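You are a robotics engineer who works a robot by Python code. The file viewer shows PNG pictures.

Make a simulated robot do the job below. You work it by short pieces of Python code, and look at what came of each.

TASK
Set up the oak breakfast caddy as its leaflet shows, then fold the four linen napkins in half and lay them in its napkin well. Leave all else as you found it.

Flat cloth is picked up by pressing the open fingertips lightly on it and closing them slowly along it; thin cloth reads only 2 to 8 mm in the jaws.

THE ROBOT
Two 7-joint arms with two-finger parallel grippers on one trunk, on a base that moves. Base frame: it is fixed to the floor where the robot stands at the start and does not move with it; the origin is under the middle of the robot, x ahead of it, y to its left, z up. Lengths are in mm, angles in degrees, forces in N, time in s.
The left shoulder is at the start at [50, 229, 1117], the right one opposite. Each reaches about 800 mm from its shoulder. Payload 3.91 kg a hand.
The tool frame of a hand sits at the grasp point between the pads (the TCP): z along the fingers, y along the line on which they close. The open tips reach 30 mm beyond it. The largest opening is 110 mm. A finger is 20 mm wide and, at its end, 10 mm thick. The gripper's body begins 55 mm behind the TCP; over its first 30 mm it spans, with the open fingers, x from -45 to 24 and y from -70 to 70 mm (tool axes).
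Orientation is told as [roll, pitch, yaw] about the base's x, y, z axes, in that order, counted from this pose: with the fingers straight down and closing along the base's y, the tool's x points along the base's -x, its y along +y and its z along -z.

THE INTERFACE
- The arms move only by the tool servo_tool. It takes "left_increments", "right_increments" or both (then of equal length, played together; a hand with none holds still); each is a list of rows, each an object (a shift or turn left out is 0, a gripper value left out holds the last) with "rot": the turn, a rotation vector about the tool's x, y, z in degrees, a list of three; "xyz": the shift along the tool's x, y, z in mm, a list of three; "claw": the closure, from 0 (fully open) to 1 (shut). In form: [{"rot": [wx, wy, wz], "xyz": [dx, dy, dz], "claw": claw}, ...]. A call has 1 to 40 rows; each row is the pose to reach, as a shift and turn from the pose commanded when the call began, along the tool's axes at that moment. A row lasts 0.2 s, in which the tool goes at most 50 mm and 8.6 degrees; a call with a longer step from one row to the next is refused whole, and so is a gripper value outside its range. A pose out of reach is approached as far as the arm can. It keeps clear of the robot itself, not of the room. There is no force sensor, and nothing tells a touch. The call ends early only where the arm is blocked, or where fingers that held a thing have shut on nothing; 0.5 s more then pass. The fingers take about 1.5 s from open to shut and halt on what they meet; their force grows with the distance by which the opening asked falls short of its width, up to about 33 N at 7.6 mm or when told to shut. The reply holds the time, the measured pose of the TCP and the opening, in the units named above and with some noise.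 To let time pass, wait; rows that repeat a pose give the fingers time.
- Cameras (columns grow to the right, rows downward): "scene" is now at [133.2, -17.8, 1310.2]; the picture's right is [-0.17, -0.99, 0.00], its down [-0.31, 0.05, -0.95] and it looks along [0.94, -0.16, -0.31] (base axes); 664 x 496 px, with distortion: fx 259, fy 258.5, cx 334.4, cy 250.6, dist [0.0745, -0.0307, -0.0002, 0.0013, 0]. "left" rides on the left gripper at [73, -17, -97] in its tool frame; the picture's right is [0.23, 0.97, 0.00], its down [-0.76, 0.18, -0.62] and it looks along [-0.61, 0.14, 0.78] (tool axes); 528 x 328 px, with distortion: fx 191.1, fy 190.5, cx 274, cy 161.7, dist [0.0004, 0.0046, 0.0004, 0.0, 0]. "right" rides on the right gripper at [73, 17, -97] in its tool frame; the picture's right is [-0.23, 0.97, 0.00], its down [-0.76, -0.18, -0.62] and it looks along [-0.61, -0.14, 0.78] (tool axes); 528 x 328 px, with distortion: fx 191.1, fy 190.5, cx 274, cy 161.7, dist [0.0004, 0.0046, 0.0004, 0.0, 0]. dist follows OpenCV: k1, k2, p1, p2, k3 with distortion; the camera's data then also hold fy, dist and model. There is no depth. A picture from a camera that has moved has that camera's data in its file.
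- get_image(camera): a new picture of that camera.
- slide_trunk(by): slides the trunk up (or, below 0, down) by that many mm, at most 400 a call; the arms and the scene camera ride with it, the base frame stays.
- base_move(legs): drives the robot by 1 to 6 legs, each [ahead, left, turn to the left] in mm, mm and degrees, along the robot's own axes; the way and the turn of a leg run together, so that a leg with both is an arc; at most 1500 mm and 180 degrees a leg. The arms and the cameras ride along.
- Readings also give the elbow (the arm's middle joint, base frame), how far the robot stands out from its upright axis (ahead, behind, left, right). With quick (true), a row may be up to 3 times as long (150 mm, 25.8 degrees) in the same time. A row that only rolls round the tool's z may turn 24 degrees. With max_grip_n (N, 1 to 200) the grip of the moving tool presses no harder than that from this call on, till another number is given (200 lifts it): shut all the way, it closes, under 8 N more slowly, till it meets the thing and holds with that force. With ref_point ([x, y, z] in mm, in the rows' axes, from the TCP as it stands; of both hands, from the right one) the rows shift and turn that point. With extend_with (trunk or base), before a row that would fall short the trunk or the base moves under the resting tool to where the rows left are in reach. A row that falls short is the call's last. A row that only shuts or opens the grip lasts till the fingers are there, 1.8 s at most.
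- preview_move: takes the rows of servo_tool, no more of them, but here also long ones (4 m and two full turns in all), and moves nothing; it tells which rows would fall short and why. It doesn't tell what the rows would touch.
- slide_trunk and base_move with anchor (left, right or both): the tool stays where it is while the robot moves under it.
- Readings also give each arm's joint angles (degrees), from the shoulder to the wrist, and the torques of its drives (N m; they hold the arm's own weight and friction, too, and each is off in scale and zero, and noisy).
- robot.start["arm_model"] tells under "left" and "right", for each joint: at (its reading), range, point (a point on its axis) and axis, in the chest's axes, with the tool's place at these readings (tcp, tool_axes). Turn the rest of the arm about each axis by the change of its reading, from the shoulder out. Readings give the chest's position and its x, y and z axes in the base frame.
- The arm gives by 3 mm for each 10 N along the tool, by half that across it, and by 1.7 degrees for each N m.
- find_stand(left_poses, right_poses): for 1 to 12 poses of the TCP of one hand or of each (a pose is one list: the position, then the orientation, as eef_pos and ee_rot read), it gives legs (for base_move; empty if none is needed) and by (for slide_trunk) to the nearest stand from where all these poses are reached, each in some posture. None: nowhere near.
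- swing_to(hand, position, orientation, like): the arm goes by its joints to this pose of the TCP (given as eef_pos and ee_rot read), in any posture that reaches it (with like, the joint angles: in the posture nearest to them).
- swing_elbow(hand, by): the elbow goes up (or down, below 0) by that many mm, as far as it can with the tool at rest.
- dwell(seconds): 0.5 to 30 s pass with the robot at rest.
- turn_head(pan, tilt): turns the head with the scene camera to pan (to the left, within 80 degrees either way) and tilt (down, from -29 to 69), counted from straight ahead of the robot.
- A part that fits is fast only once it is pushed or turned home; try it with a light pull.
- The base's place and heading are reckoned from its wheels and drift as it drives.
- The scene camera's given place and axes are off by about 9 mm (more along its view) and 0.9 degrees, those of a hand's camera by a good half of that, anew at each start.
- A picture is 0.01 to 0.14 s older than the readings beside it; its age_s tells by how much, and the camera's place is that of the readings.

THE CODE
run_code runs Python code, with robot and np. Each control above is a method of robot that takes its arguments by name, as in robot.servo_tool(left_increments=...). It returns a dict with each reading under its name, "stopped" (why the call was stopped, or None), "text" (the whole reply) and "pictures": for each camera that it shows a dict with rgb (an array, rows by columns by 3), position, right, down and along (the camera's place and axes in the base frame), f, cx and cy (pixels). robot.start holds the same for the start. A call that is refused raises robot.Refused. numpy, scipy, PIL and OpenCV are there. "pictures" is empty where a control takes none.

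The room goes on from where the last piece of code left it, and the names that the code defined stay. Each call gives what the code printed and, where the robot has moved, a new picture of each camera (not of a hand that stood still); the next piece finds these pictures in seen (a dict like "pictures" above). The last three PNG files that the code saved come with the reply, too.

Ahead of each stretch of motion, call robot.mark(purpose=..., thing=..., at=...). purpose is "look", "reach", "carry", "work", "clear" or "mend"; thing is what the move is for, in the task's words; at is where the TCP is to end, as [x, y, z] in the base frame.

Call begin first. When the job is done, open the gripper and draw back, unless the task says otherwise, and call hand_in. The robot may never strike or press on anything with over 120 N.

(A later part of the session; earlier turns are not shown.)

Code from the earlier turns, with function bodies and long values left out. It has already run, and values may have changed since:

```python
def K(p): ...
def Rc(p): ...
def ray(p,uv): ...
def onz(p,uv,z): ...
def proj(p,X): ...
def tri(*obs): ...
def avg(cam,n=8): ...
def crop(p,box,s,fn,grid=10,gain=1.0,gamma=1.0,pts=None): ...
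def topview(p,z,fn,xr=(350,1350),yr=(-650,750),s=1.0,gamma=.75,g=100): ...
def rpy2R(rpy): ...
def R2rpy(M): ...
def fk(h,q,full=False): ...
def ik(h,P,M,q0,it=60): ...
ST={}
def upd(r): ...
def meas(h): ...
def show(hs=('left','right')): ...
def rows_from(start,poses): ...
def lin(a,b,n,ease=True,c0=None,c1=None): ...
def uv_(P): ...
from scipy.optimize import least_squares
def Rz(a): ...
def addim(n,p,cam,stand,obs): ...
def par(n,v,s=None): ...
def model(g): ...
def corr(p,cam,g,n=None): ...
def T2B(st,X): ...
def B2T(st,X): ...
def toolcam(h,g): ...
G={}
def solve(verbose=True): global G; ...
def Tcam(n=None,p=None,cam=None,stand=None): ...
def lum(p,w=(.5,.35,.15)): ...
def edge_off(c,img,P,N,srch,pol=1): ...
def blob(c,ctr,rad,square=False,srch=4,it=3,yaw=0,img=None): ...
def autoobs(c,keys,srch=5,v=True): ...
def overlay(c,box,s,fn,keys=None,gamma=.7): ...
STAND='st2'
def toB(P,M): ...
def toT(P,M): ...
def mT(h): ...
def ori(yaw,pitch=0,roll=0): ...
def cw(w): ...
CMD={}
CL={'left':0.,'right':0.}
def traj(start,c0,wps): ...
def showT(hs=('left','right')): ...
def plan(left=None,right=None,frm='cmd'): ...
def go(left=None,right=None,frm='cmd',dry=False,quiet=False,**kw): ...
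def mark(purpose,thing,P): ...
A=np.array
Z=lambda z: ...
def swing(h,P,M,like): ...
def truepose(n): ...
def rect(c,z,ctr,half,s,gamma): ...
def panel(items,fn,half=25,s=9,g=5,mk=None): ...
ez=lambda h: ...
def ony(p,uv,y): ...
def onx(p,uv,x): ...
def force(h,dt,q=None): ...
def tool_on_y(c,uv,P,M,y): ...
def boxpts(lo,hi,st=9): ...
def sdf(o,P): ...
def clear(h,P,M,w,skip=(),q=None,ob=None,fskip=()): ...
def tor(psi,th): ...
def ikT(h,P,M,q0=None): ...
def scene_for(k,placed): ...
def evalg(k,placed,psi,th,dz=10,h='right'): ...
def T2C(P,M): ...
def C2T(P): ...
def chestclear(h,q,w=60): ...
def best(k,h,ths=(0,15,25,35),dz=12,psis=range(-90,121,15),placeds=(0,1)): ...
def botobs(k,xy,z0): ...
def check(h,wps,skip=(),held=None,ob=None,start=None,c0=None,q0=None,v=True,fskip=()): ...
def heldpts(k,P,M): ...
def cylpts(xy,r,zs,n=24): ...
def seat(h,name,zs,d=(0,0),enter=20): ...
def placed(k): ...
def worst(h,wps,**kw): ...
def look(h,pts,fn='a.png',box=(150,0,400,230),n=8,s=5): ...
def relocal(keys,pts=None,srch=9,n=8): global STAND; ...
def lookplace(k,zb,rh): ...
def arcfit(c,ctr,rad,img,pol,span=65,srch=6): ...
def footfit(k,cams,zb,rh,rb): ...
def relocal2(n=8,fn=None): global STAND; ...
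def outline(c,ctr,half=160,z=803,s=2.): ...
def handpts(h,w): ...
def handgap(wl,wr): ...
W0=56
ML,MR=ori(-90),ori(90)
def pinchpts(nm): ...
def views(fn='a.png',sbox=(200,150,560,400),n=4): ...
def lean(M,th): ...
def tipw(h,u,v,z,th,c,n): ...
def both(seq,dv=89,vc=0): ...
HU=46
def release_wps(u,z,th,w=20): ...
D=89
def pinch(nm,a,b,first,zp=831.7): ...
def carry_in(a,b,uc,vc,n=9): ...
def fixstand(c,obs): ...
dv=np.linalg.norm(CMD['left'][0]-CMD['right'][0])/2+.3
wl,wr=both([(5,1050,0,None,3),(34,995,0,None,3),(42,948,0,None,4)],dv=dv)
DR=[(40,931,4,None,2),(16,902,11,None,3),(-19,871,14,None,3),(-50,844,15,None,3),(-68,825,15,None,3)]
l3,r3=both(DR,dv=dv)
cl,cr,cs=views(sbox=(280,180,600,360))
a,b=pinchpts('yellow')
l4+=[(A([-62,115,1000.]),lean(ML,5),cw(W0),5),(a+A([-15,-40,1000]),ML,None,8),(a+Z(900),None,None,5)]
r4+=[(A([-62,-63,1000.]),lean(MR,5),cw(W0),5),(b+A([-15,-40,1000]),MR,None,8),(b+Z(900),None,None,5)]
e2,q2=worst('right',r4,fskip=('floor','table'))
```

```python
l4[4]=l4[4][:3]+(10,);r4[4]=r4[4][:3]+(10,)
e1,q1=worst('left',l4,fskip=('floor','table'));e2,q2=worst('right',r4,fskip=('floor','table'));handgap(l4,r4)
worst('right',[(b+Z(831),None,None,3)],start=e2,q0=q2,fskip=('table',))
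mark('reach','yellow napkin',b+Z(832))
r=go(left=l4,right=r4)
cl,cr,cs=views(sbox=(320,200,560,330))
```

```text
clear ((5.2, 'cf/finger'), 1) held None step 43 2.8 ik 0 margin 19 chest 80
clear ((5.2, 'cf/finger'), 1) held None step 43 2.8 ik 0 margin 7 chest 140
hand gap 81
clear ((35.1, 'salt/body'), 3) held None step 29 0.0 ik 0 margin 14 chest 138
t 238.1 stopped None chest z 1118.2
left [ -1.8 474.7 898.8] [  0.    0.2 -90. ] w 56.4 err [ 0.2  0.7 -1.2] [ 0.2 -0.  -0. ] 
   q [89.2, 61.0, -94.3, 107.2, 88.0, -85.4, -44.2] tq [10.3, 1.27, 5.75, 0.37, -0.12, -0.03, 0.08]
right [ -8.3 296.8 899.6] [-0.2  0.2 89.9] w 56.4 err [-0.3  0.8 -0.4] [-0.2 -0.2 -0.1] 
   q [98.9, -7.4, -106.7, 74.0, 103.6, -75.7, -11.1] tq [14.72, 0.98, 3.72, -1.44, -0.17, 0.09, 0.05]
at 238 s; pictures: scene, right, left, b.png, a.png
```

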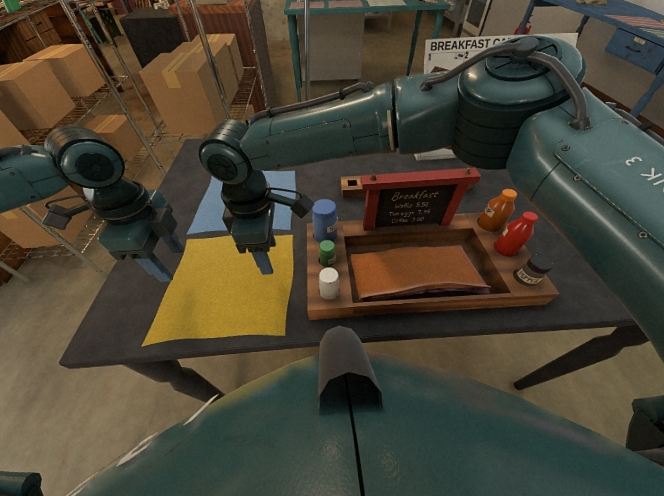

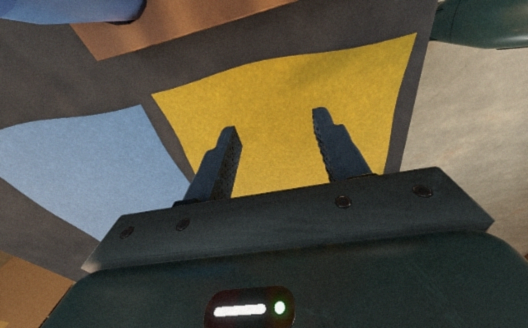

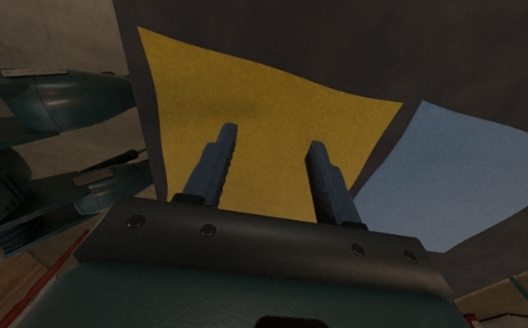

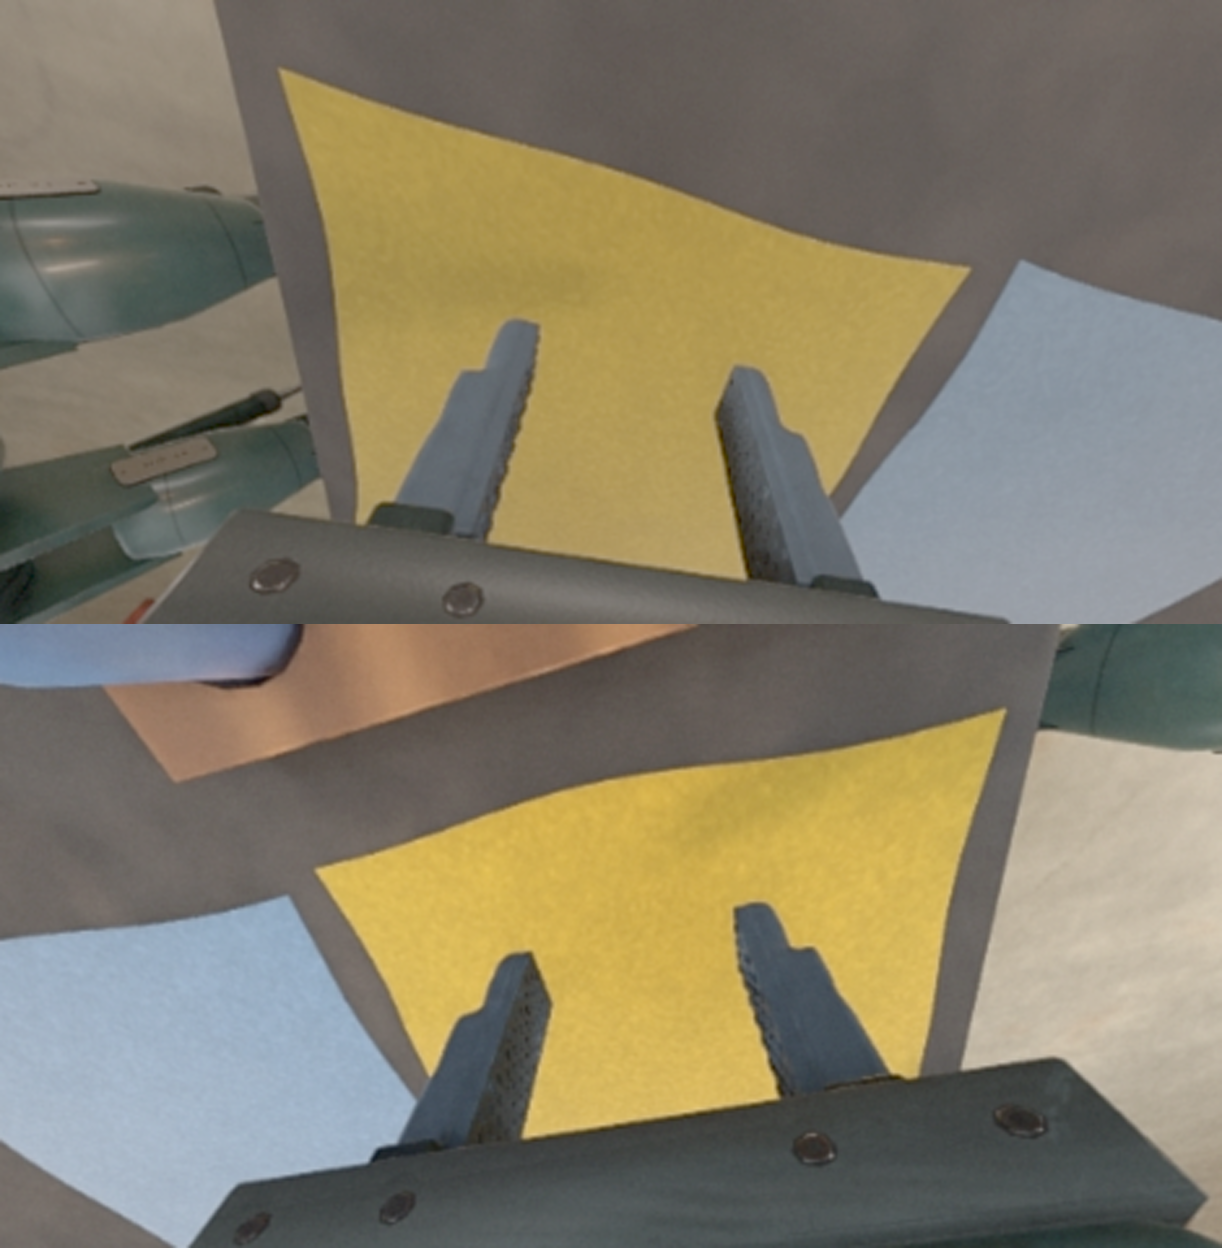

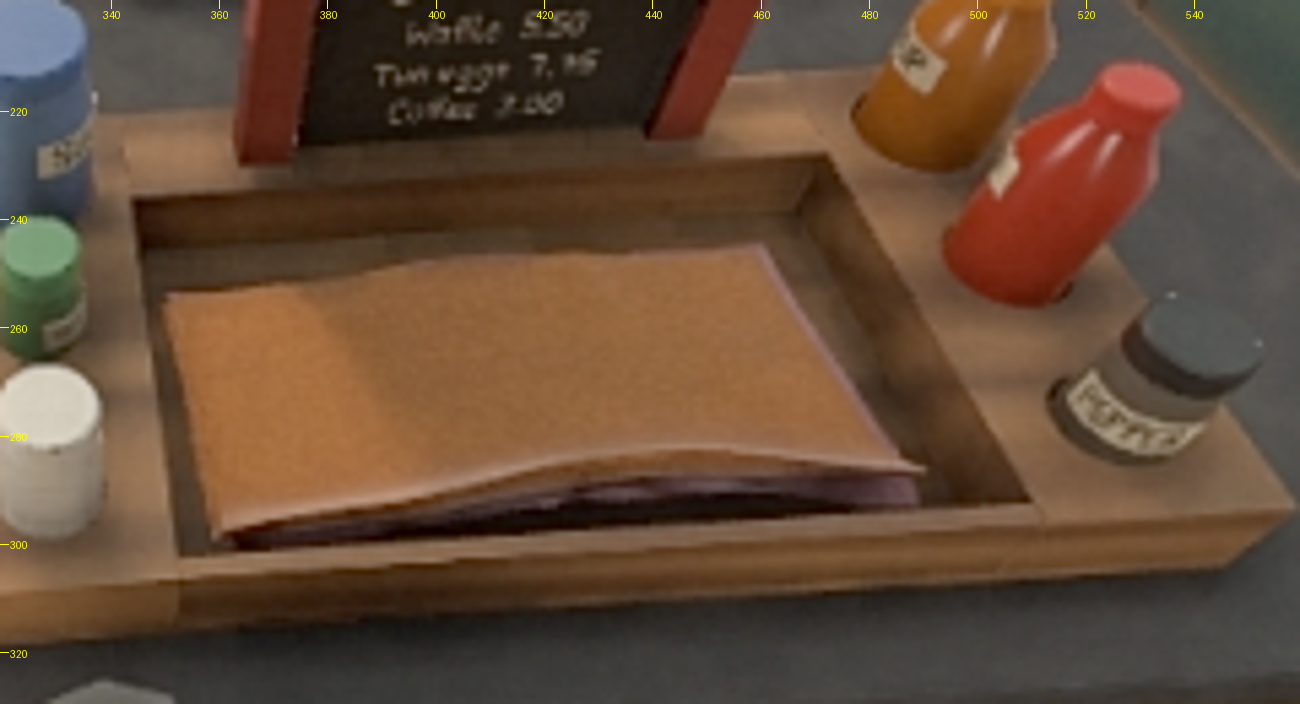

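```python
print('lip',[onx(cs,p,-78).round() for p in[(445,282),(362,297),(488,286)]])
def pinch(nm,a,b,first,zp=831.3,press=3.3):
    mark('reach',nm+' napkin',b+Z(zp))
    r=go(left=first(a,ML)+[(a+Z(843),None,None,3),(a+Z(zp),None,None,3)],right=first(b,MR)+[(b+Z(843),None,None,3),(b+Z(zp),None,None,3)])
    zs={h:(mT(h)[0][2]-press) if ez(h)>1 else zp-3 for h in('left','right')}
    mark('work',nm+' napkin',b+Z(zs['right']))
    for attempt in range(3):
        n=max(1,int(round((110*(1-CL['left'])-13)/4.4)))
        r=go(left=[(a+Z(zs['left']),ML,None,1),(None,None,cw(13),n),(None,None,1,1)],right=[(b+Z(zs['right']),MR,None,1),(None,None,cw(13),n),(None,None,1,1)],quiet=True)
        if not r['stopped']: break
        for h in('left','right'):
            CMD[h]=mT(h);CL[h]=cw(max(18,ST[h+'_gripper_width']));zs[h]=CMD[h][0][2]-2.5
    showT()
Lc=A([onz(cl,p,803) for p in[(137,26),(403.5,103)]]);Rc_=A([onz(cr,p,803) for p in[(151,94),(417,32.5)]]);print(Lc.round(1),Rc_.round(1))
vc=(Lc[:,1].mean()+Rc_[:,1].mean())/2-2
a=A([Lc[:,0].mean()+2.4,vc+D,0]);b=A([Rc_[:,0].mean()+2.7,vc-D,0]);print(a,b)
assert abs(a[0]+2)<8 and abs(b[0]+8)<8 and abs(vc-385)<8
pinch('yellow',a,b,lambda p,M:[])
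cl,cr,cs=views(sbox=(100,180,360,360))
```

```text
lip [array([-78., -31., 853.]), array([-78., 120., 817.]), array([ -78., -120.,  828.])]
[[-126.5  519.2  803. ]
 [ 125.2  511.3  803. ]] [[ 112.8  265.3  803. ]
 [-137.   271.2  803. ]]
[  1.71373113 478.76328198   0.        ] [ -9.41994189 300.76328198   0.        ]
t 239.5 stopped None chest z 1118.1
left [  1.5 479.2 834.5] [  0.4   0.3 -90. ] w 56.1 err [-0.2  0.4  3.2] [ 0.3 -0.4 -0. ] 
   q [83.5, 59.5, -99.0, 103.9, 82.7, -76.6, -44.9] tq [8.07, 1.52, 4.12, 0.91, -0.03, 0.07, 0.14]
right [ -9.6 301.4 833.8] [-0.2  0.1 89.9] w 56.4 err [-0.2  0.7  2.5] [-0.1 -0.2 -0.1] 
   q [91.6, -9.7, -110.8, 70.4, 98.7, -70.8, -11.1] tq [11.26, -1.03, 2.34, -1.07, -0.22, 0.11, -0.04]
t 248.4 stopped None chest z 1117.9
left [  2.4 478.5 834.3] [  0.5   0.  -90.2] w 3.4 err [ 0.6 -0.3  3.1] [-0.  -0.5 -0.2] 
   q [83.3, 59.5, -98.7, 103.8, 82.8, -76.4, -45.2] tq [8.07, 1.29, 3.89, 0.76, 0.08, -0.07, 0.1]
right [-10.9 301.6 833.8] [-0.1  0.  89.8] w 2.0 err [-1.5  0.8  3.3] [-0.  -0.1 -0.2] 
   q [91.5, -9.6, -110.6, 70.6, 98.6, -70.9, -10.9] tq [12.14, 0.5, 1.87, -1.5, -0.54, 0.3, -0.01]
at 248 s; pictures: scene, right, left, b.png, a.png
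```

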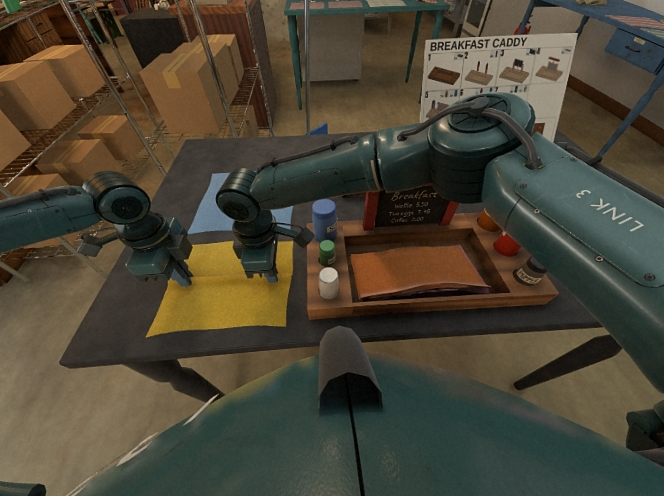

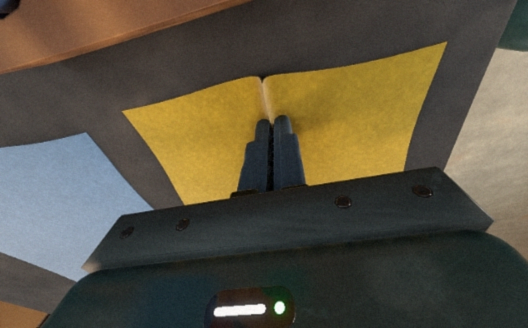

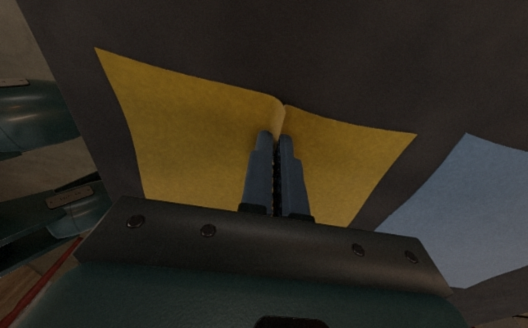

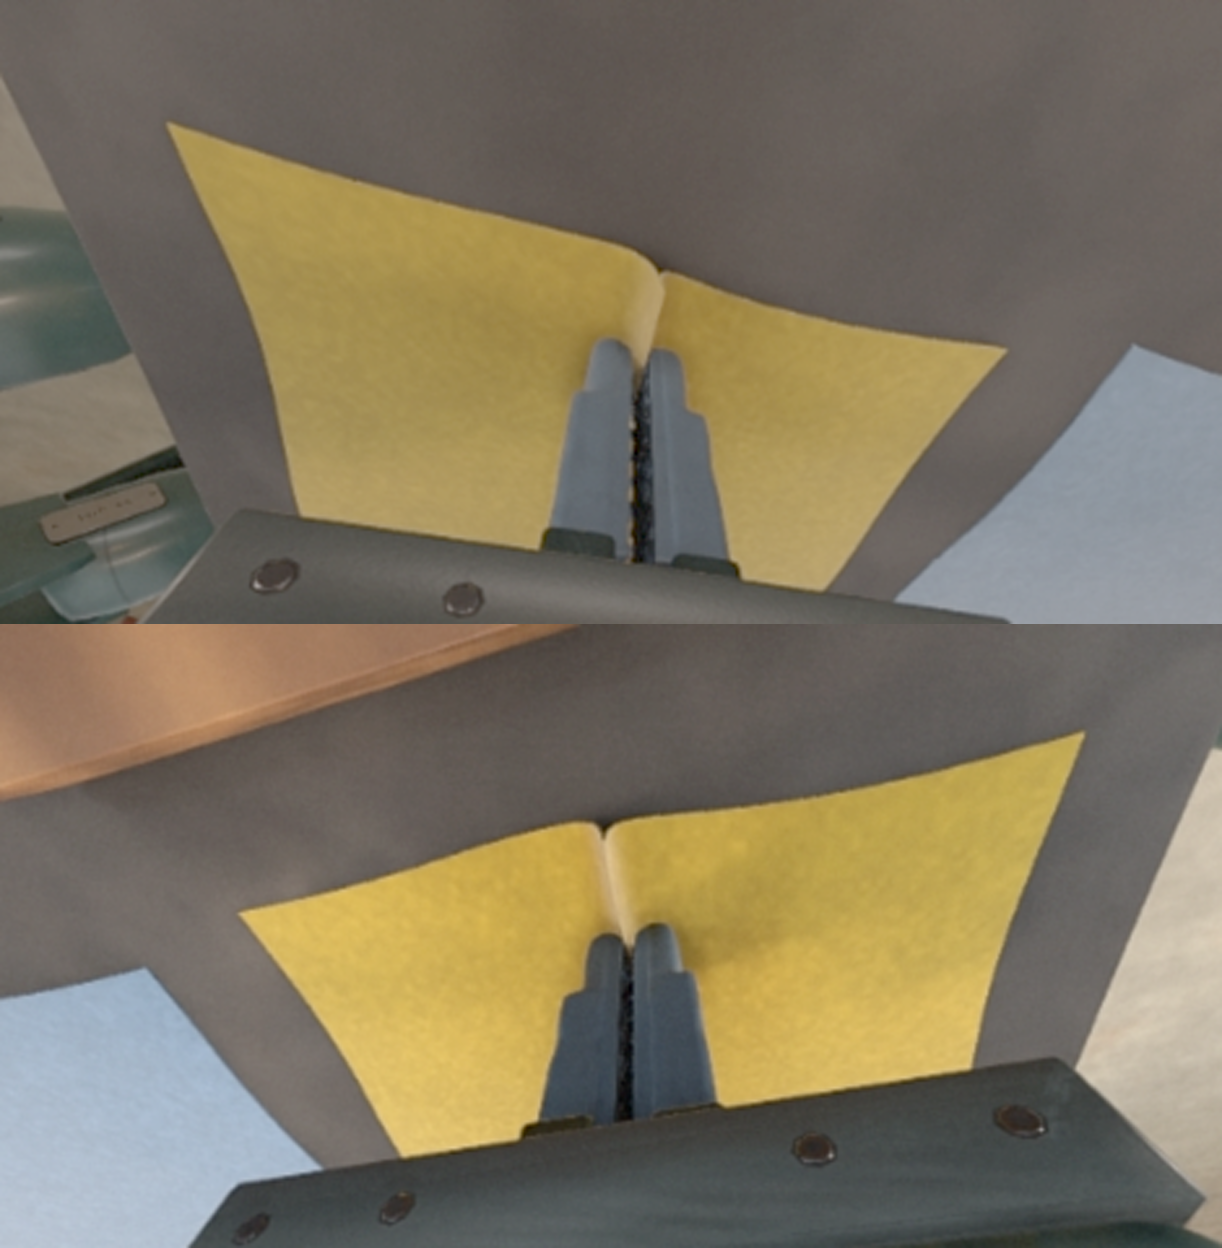

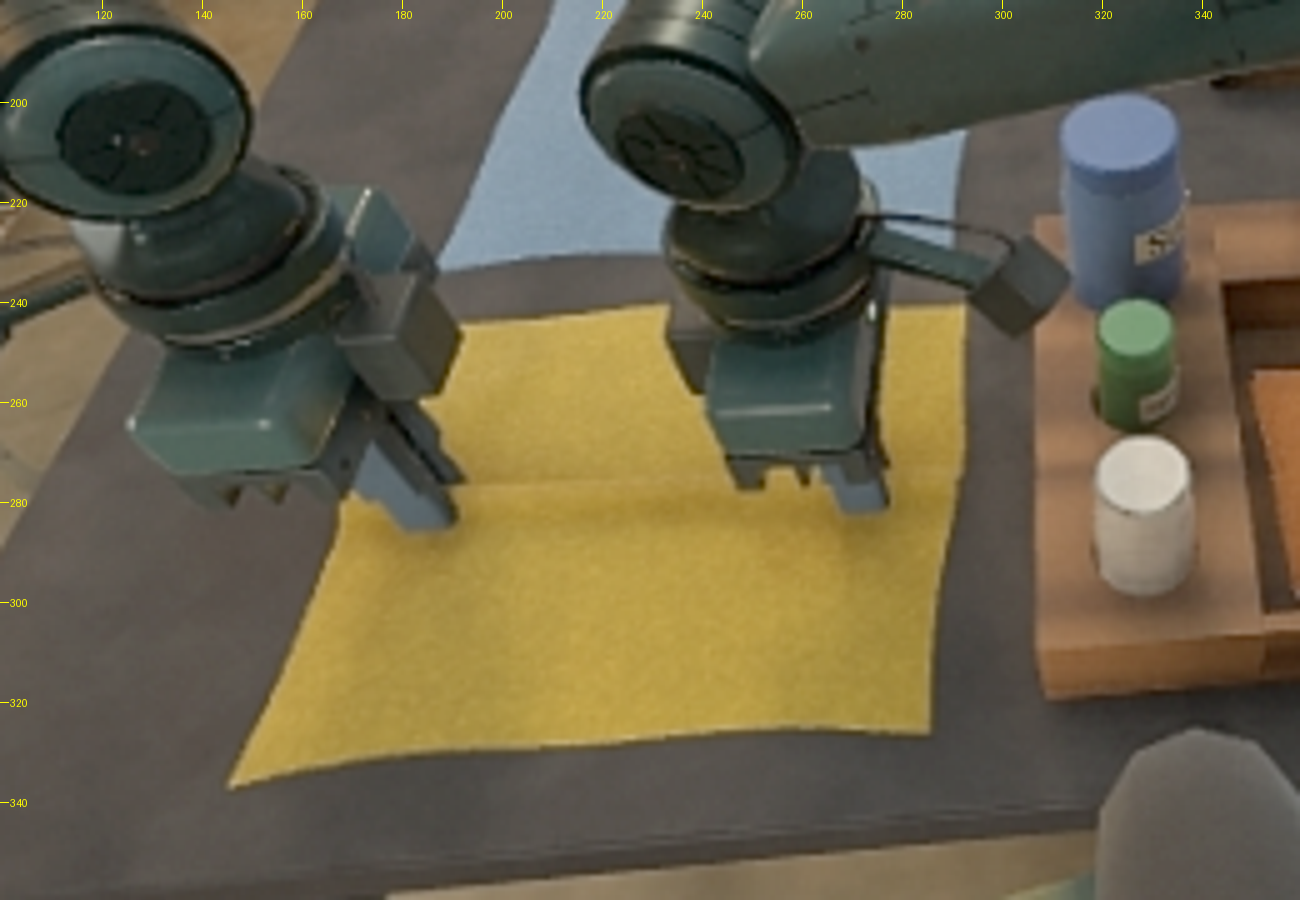

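```python
print(a,b,dv,STAND,CMD,CL)
showT()
```

```text
[  1.71373113 478.76328198   0.        ] [ -9.41994189 300.76328198   0.        ] 89.86552070970167 st7 {'left': (array([  1.71373113, 478.76328198, 831.2       ]), array([[-2.66131412e-16,  1.00000000e+00,  1.50130175e-17],
       [ 1.00000000e+00,  1.77957798e-16, -3.35914316e-19],
       [ 3.35914316e-19, -1.50130175e-17, -1.00000000e+00]])), 'right': (array([ -9.41994189, 300.76328198, 830.5       ]), array([[-2.29801918e-16, -1.00000000e+00, -1.41444994e-17],
       [-1.00000000e+00,  2.14287292e-16, -2.71126754e-19],
       [-2.71126754e-19, -1.41444994e-17, -1.00000000e+00]]))} {'left': 1.0, 'right': 1.0}
t 248.4 stopped None chest z 1117.9
left [  2.4 478.5 834.3] [  0.5   0.  -90.2] w 3.4 err [ 0.6 -0.3  3.1] [-0.  -0.5 -0.2] 
   q [83.3, 59.5, -98.7, 103.8, 82.8, -76.4, -45.2] tq [8.07, 1.29, 3.89, 0.76, 0.08, -0.07, 0.1]
right [-10.9 301.6 833.8] [-0.1  0.  89.8] w 2.0 err [-1.5  0.8  3.3] [-0.  -0.1 -0.2] 
   q [91.5, -9.6, -110.6, 70.6, 98.6, -70.9, -10.9] tq [12.14, 0.5, 1.87, -1.5, -0.54, 0.3, -0.01]
at 248 s; pictures: none, as the robot has not moved
```

```python
mid=(a+b)/2
wl=[(a+Z(900),None,None,4),(a+A([0,-5,985]),None,None,3),(A([0,mid[1]-45+dv,1095]),None,None,4)]
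wr=[(b+Z(900),None,None,4),(b+A([4,-5,985]),None,None,3),(A([0,mid[1]-45-dv,1095]),None,None,4)]
worst('left',wl);worst('right',wr)
mark('carry','yellow napkin',A([0,mid[1]-45-dv,1095]))
r=go(left=wl,right=wr)
cl,cr,cs=views(sbox=(100,60,560,420))
```

```text
clear ((10.8, 'table/finger'), 1) held None step 36 0.0 ik 0 margin 9 chest 247
clear ((10.3, 'table/finger'), 1) held None step 36 0.0 ik 0 margin 14 chest 135
t 251.1 stopped None chest z 1118.5
left [-4.0000e-01  4.3380e+02  1.0965e+03] [  0.1  -0.1 -90.2] w 2.0 err [-0.4 -0.9  1.5] [-0.1 -0.1 -0.2] 
   q [109.8, 51.2, -85.3, 99.5, 106.2, -107.4, -39.3] tq [11.38, -0.35, 4.81, -1.69, -0.52, -0.6, 0.16]
right [-9.0000e-01  2.5520e+02  1.0962e+03] [-0.2 -0.1 90. ] w 2.0 err [-0.9  0.3  1.2] [ 0.1 -0.2 -0. ] 
   q [115.6, 0.1, -93.0, 72.1, 115.1, -94.9, -17.1] tq [14.45, 2.93, 2.92, -2.73, -0.28, -0.8, 0.02]
at 252 s; pictures: scene, right, left, b.png, a.png
```

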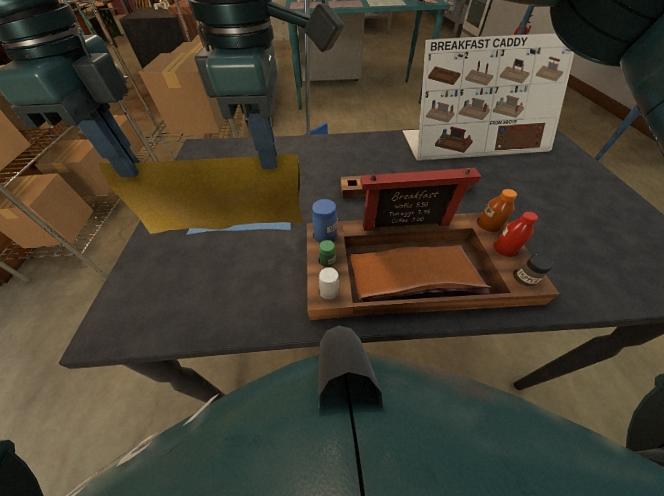

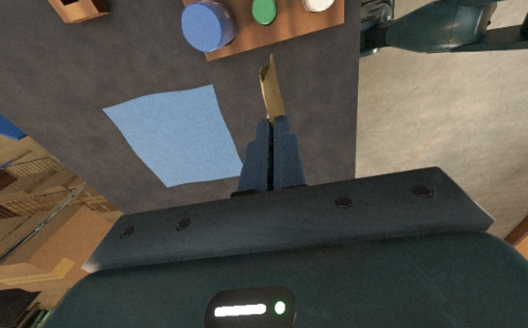

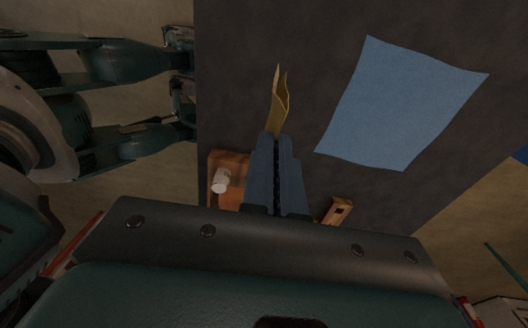

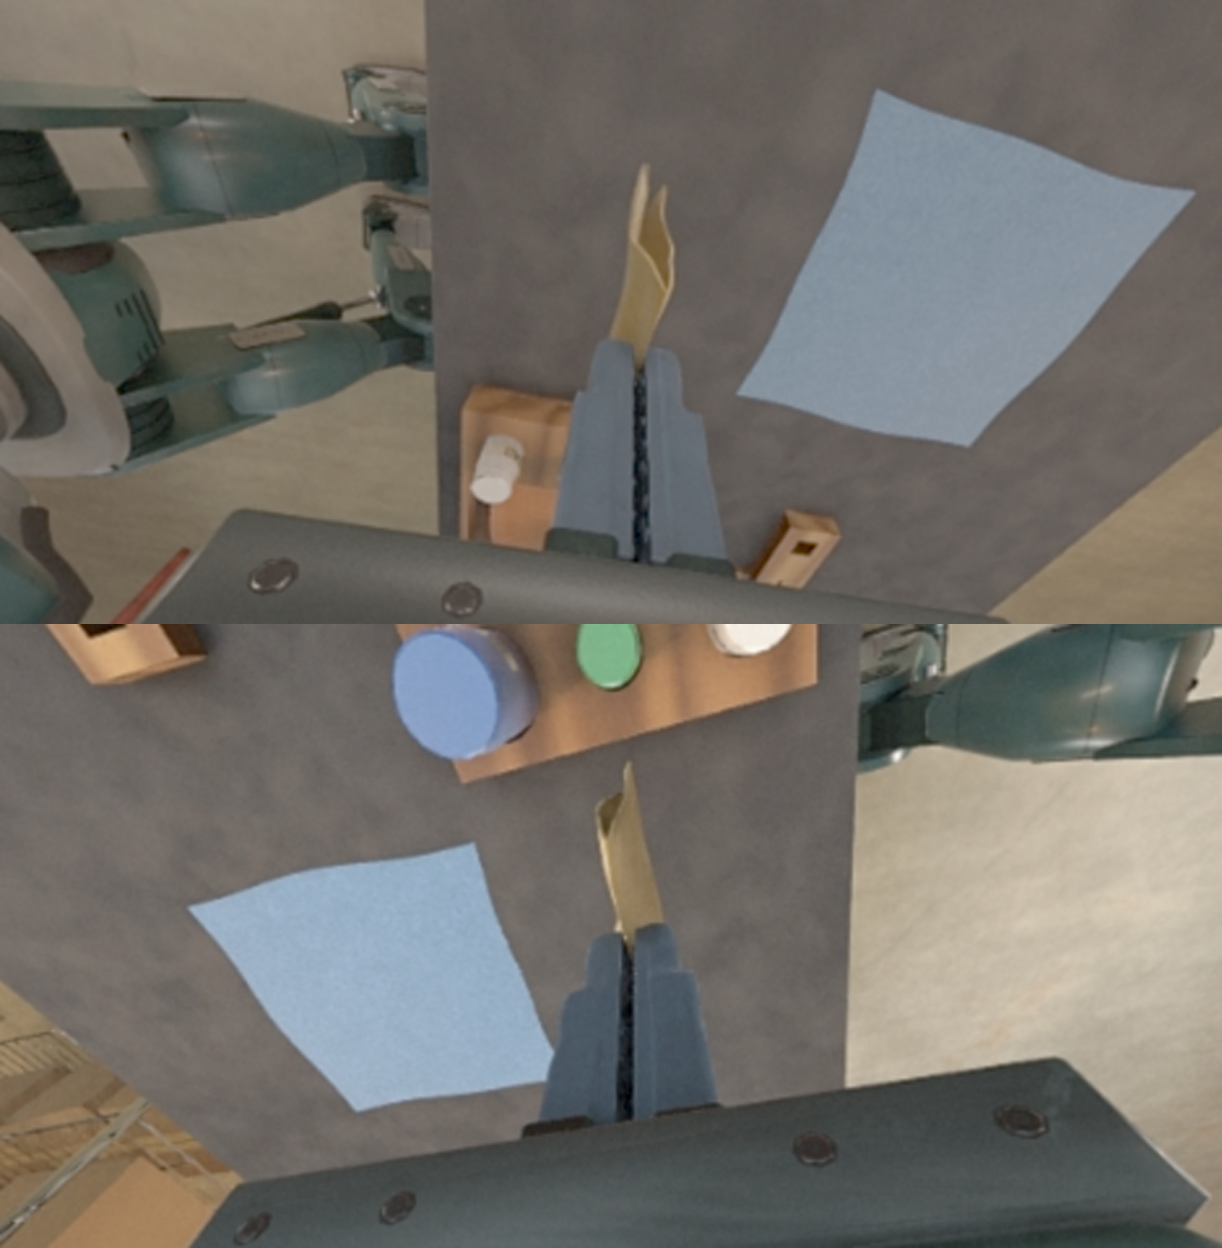

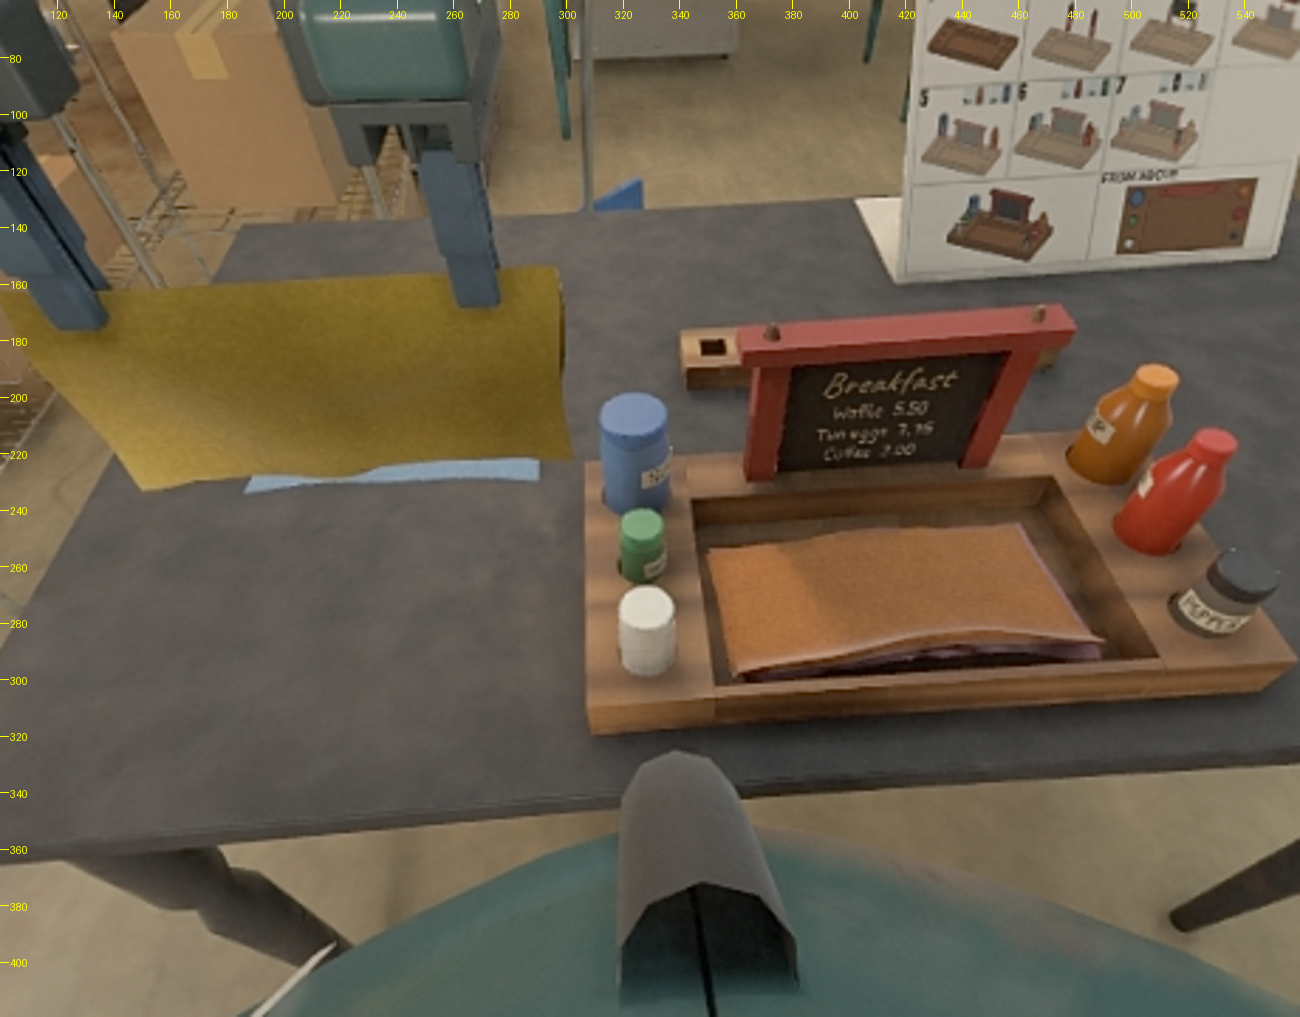

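```python
for px in [(297,154),(302,222),(150,233),(100,165)]: print(px,onx(cs,px,-3).round(1))
# hand cams: the hanging corners
def bp(x,y,top=True): return (30+x/2.6,(y if top else y-624)/2.6)
for nm,c,pts,top in(('L',cl,[(645,165),(664,187)],True),('R',cr,[(629,762),(598,805)],False)):
    for p in pts:
        v0=mT('left')[0][1]+36 if nm=='L' else mT('right')[0][1]-36
        print(nm,ony(c,bp(*p,top),v0).round(1))
seq1=[(5,1050,0,None,3),(34,999,0,None,3),(42,952,0,None,4)]
seq2=[(40,935,4,None,2),(16,906,11,None,3),(-19,874,16,None,3),(-50,847,20,None,3),(-68,827,22,None,3)]
cl_=[(A([0,dv,1095]),None,None,10)];cr_=[(A([0,-dv,1095]),None,None,10)]
w=both(seq1+seq2,dv=dv)
worst('left',cl_+w[0]);worst('right',cr_+w[1])
res=check('left',cl_+w[0])
```

```text
(297, 154) [  -3.   215.2 1080.6]
(302, 222) [ -3.  222.3 956.4]
(150, 233) [ -3.  471.5 950.4]
(100, 165) [  -3.   464.2 1075.3]
L [ -3.5 469.8 962.6]
L [  3.5 469.8 993.2]
R [ -6.3 219.2 982.9]
R [   2.1  219.2 1038.8]
clear ((11.5, 'cf/finger'), 34) held None step 48 2.5 ik 0 margin 8 chest 67
clear ((11.5, 'cf/finger'), 34) held None step 48 2.5 ik 0 margin 6 chest 151
(1, 22, np.float64(0.0), (247.6, 'blue/finger'), None, 'ik0 m8 ch234')
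(2, 33, np.float64(0.0), (222.3, 'blue/finger'), None, 'ik0 m9 ch218')
(3, 42, np.float64(0.0), (194.3, 'blue/finger'), None, 'ik0 m9 ch201')
(4, 46, np.float64(0.0), (169.5, 'blue/finger'), None, 'ik0 m10 ch188')
(5, 48, np.float64(0.0), (153.5, 'blue/finger'), None, 'ik0 m10 ch180')
(6, 47, np.float64(0.0), (133.6, 'rail/finger'), None, 'ik0 m11 ch176')
(7, 42, np.float64(0.0), (115.4, 'rail/finger'), None, 'ik0 m11 ch163')
(8, 34, np.float64(0.0), (110.4, 'rail/finger'), None, 'ik0 m12 ch150')
(9, 23, np.float64(0.0), (110.0, 'dowL/finger'), None, 'ik0 m12 ch140')
(10, 8, np.float64(0.0), (110.0, 'dowL/finger'), None, 'ik0 m12 ch135')
(11, 2, np.float64(0.0), (107.9, 'dowL/finger'), None, 'ik0 m12 ch136')
(12, 6, np.float64(0.0), (102.6, 'dowL/finger'), None, 'ik0 m12 ch137')
(13, 8, np.float64(0.0), (95.2, 'rail/finger'), None, 'ik0 m13 ch139')
(14, 16, np.float64(0.0), (79.6, 'rail/finger'), None, 'ik0 m14 ch141')
(15, 23, np.float64(0.0), (56.3, 'rail/finger'), None, 'ik0 m15 ch143')
(16, 20, np.float64(0.0), (37.5, 'rail/finger'), None, 'ik0 m16 ch145')
(17, 14, np.float64(0.0), (26.9, 'rail/finger'), None, 'ik0 m17 ch146')
(18, 13, np.float64(0.0), (21.3, 'rail/finger'), None, 'ik0 m17 ch147')
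(19, 11, np.float64(0.0), (19.6, 'rail/finger'), None, 'ik0 m17 ch147')
(20, 10, np.float64(0.0), (17.5, 'rail/finger'), None, 'ik0 m17 ch148')
(21, 9, np.float64(1.5), (16.3, 'rail/finger'), None, 'ik0 m18 ch150')
(22, 9, np.float64(2.5), (19.1, 'rail/finger'), None, 'ik0 m19 ch152')
(23, 11, np.float64(2.3), (25.4, 'rail/finger'), None, 'ik0 m20 ch152')
(24, 14, np.float64(2.5), (29.3, 'dowL/body'), None, 'ik0 m21 ch150')
(25, 15, np.float64(2.2), (25.1, 'dowL/body'), None, 'ik0 m21 ch144')
(26, 16, np.float64(1.8), (26.6, 'rail/body'), None, 'ik0 m22 ch137')
(27, 17, np.float64(1.6), (33.6, 'rail/body'), None, 'ik0 m22 ch128')
(28, 16, np.float64(1.5), (46.2, 'rail/body'), None, 'ik0 m22 ch118')
(29, 16, np.float64(1.5), (46.2, 'cl/finger'), None, 'ik0 m22 ch108')
(30, 15, np.float64(1.4), (43.0, 'floor/finger'), None, 'ik0 m21 ch96')
(31, 13, np.float64(1.1), (34.6, 'floor/finger'), None, 'ik0 m21 ch87')
(32, 12, np.float64(0.9), (26.3, 'floor/finger'), None, 'ik0 m20 ch79')
(33, 10, np.float64(0.7), (17.3, 'cf/finger'), None, 'ik0 m20 ch71')
(34, 6, np.float64(0.4), (11.5, 'cf/finger'), None, 'ik0 m20 ch67')
at 252 s; pictures: none, as the robot has not moved
```

```python
vcw=1.0
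w=both([(0,1063,0,None,9),(18,1030,0,None,2),(36,990,0,None,2),(42,952,0,None,3)],dv=dv,vc=vcw)
worst('left',w[0]);worst('right',w[1])
mark('carry','yellow napkin',w[1][-1][0])
r=go(left=w[0],right=w[1])
cl,cr,cs=views(sbox=(260,100,580,340))
```

```text
clear ((17.5, 'rail/finger'), 16) held None step 53 0.0 ik 0 margin 8 chest 136
clear ((17.5, 'rail/finger'), 16) held None step 53 0.0 ik 0 margin 13 chest 152
Traceback (most recent call last):
  File "code102", line 5, in <module>
    r=go(left=w[0],right=w[1])
  File "code22", line 40, in go
    st,tr,args=plan(left,right,frm)
               ~~~~^^^^^^^^^^^^^^^^
  File "code22", line 37, in plan
    assert ds<49.5 and dr<8.5 and n<=40,(h,ds,dr,n)
           ^^^^^^^^^^^^^^^^^^^^^^^^^^^^
AssertionError: ('left', np.float64(52.814388133402645), np.float64(7.06230395736683e-31), 16)
at 252 s; pictures: none, as the robot has not moved
```

```python
w=both([(0,1063,0,None,11),(18,1030,0,None,2),(36,990,0,None,2),(42,952,0,None,3)],dv=dv,vc=vcw)
worst('left',w[0]);worst('right',w[1])
mark('carry','yellow napkin',w[1][-1][0])
r=go(left=w[0],right=w[1])
cl,cr,cs=views(sbox=(260,100,580,340))
```

```text
clear ((17.5, 'rail/finger'), 18) held None step 43 0.0 ik 0 margin 8 chest 136
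clear ((17.5, 'rail/finger'), 18) held None step 43 0.0 ik 0 margin 13 chest 150
t 255.5 stopped None chest z 1118.2
left [ 40.6  89.7 984. ] [  0.   -0.2 -90.2] w 2.0 err [-1.4 -1.1  2. ] [-0.2  0.  -0.2] 
   q [100.0, -5.9, -94.0, 63.3, 101.2, -89.8, -21.8] tq [13.91, 3.64, 4.23, -0.94, -0.45, -0.74, 0.14]
right [ 40.9 -88.  983.2] [ 0.2 -0.2 90. ] w 2.0 err [-1.1  0.8  1.2] [ 0.2  0.2 -0. ] 
   q [105.6, 53.2, -101.1, 97.1, 99.7, -90.2, -46.5] tq [12.95, 0.12, 3.52, -1.43, -0.78, -0.64, 0.0]
at 256 s; pictures: scene, right, left, b.png, a.png
```

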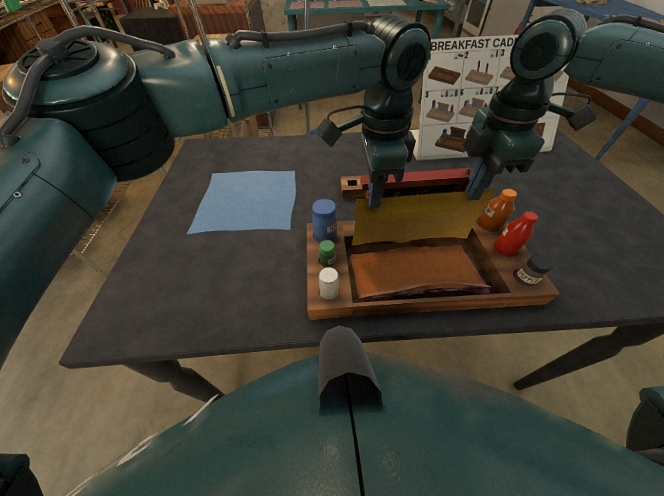

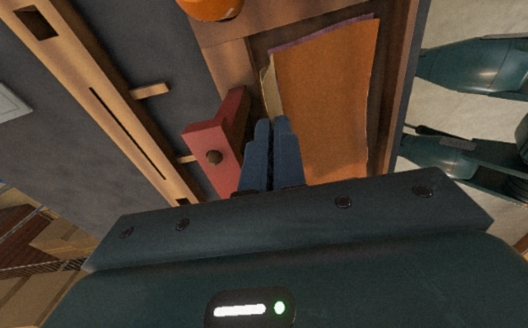

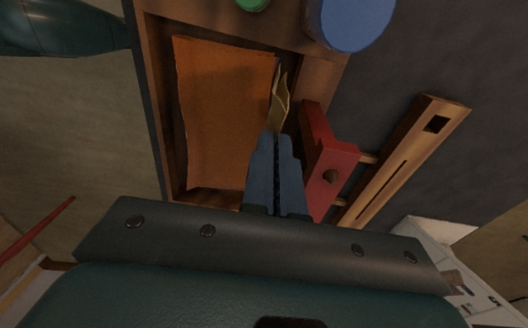

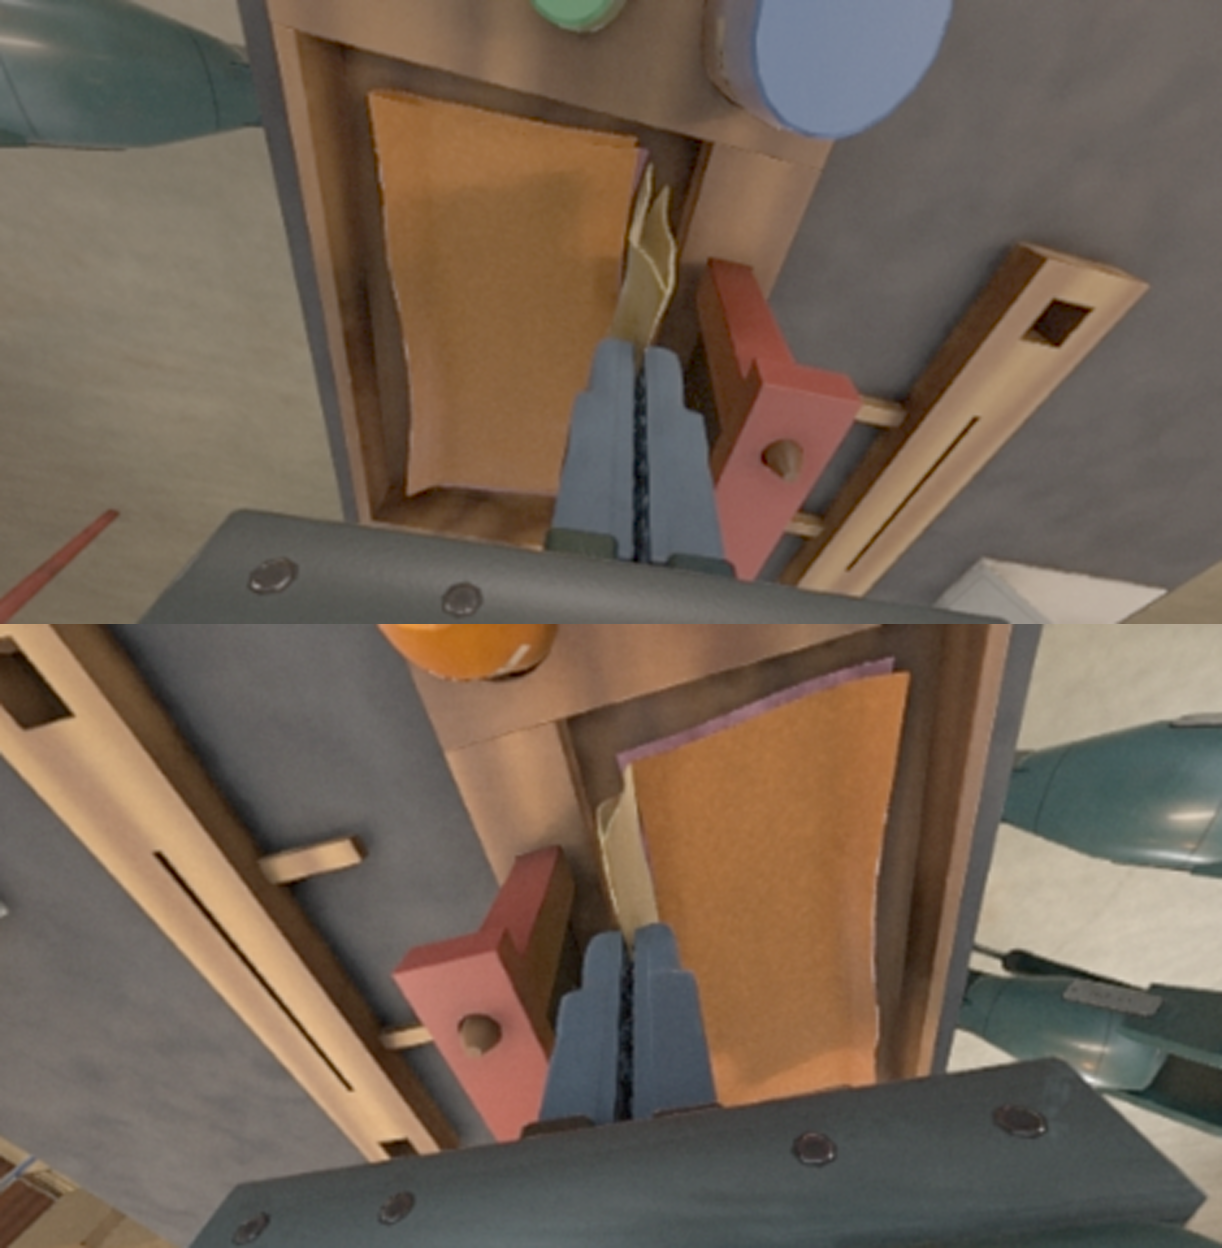

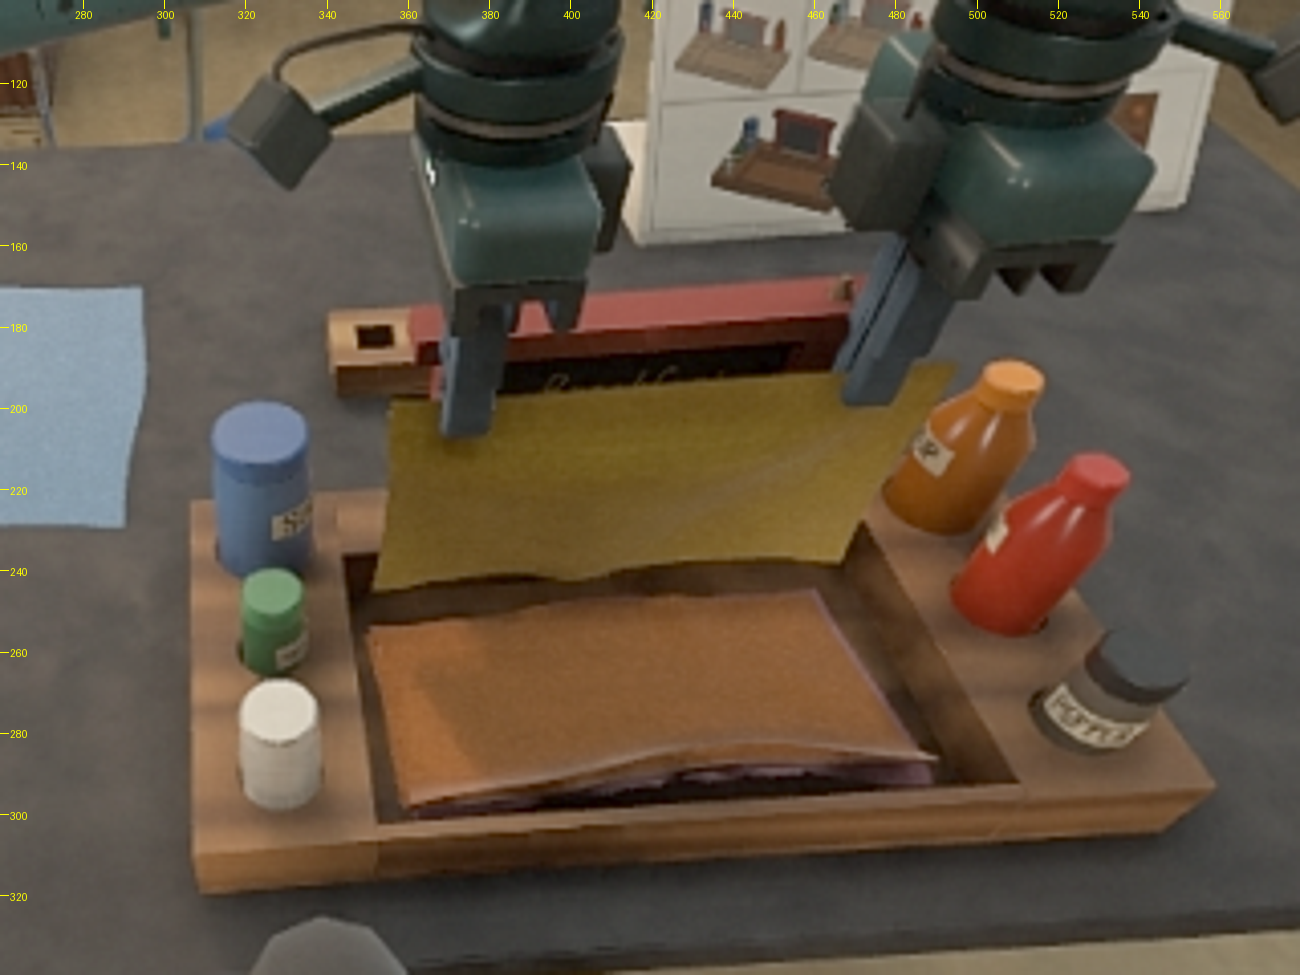

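```python
def sp(x,y,box=(260,100,580,340)): s=1300/(box[2]-box[0]);return (box[0]+x/s-.5,box[1]+y/s-.5)
def curve_tri(cs,spts,c,poly):
    poly=A(poly,float)
    for q in spts:
        best=None
        for z in np.arange(805,870,.5):
            P=onz(cs,q,z);px=A(proj(c,P)).ravel()
            d=min(np.linalg.norm(px-(poly[i]+np.clip((px-poly[i])@(poly[i+1]-poly[i])/((poly[i+1]-poly[i])**2).sum(),0,1)*(poly[i+1]-poly[i]))) for i in range(len(poly)-1))
            if best is None or d<best[0]: best=(d,P)
        print(best[1].round(0),round(best[0],1),end=' | ')
    print()
S=[sp(*p) for p in[(410,803),(500,789),(600,767),(700,743),(800,740),(880,749),(935,757)]]
curve_tri(cs,S,cl,[bp(*p) for p in[(370,95),(380,190),(395,290),(412,410),(407,493)]])
curve_tri(cs,S,cr,[bp(*p,False) for p in[(908,675),(893,780),(877,880),(874,1000),(878,1080)]])
print([onx(cs,sp(*p),40).round(0) for p in[(375,590),(840,562),(392,402),(955,365)]])
print([onz(cs,sp(*p),815).round(0) for p in[(367,630),(812,590)]])
```

```text
[-82. 124. 824.] 2.9 | [-81.  82. 829.] 0.2 | [-75.  34. 834.] 0.1 | [-70. -13. 840.] 0.1 | [-71. -60. 839.] 0.0 | [-75. -96. 834.] 0.1 | [ -79. -122.  830.] 0.0 | 
[-83. 124. 825.] 5.3 | [-82.  83. 832.] 0.1 | [-76.  35. 836.] 0.0 | [-71. -12. 843.] 0.0 | [-72. -58. 841.] 0.0 | [-77. -95. 836.] 0.1 | [ -80. -121.  832.] 0.1 | 
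[array([ 40., 127., 837.]), array([  40., -124.,  836.]), array([ 40., 125., 965.]), array([  40., -124.,  965.])]
[array([ 31., 131., 815.]), array([  39., -116.,  815.])]
at 256 s; pictures: none, as the robot has not moved
```

```python
seq2=[(40,934,4,None,2),(16,905,11,None,3),(-19,876,16,None,3),(-50,850,20,None,3),(-66,833,21,None,2),(-70,822,21,None,2)]
w=both(seq2,dv=dv+.3,vc=vcw)
worst('left',w[0]);worst('right',w[1])
rel=both(seq2+[(-70,822,21,cw(18),1)],dv=dv,vc=vcw);worst('left',rel[0])
mark('work','yellow napkin',w[1][-1][0])
r=go(left=w[0],right=w[1])
cl,cr,cs=views(sbox=(300,170,560,340))
```

```text
clear ((8.3, 'cf/finger'), 15) held None step 16 2.5 ik 0 margin 17 chest 68
clear ((8.3, 'cf/finger'), 15) held None step 16 2.5 ik 0 margin 6 chest 172
clear ((-0.2, 'cf/finger'), 16) held None step 16 2.5 ik 0 margin 17 chest 68
t 258.8 stopped None chest z 1118.7
left [-80.7  89.5 852. ] [ 21.1  -0.2 -90.2] w 2.0 err [ 0.  -1.7  2. ] [-0.2 -0.1 -0.2] 
   q [96.0, -6.4, -111.0, 102.8, 70.3, -74.9, 24.1] tq [10.78, 2.38, 3.7, -0.35, -0.05, -1.17, 0.11]
right [-81.4 -87.8 851.1] [-21.1   0.   90. ] w 2.0 err [-0.6  1.3  1.1] [-0.  -0.1 -0. ] 
   q [90.2, 75.6, -112.6, 137.9, 52.3, -67.2, -18.3] tq [7.08, 1.96, 2.56, -0.34, -0.9, -1.24, 0.02]
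at 259 s; pictures: scene, right, left, b.png, a.png
```

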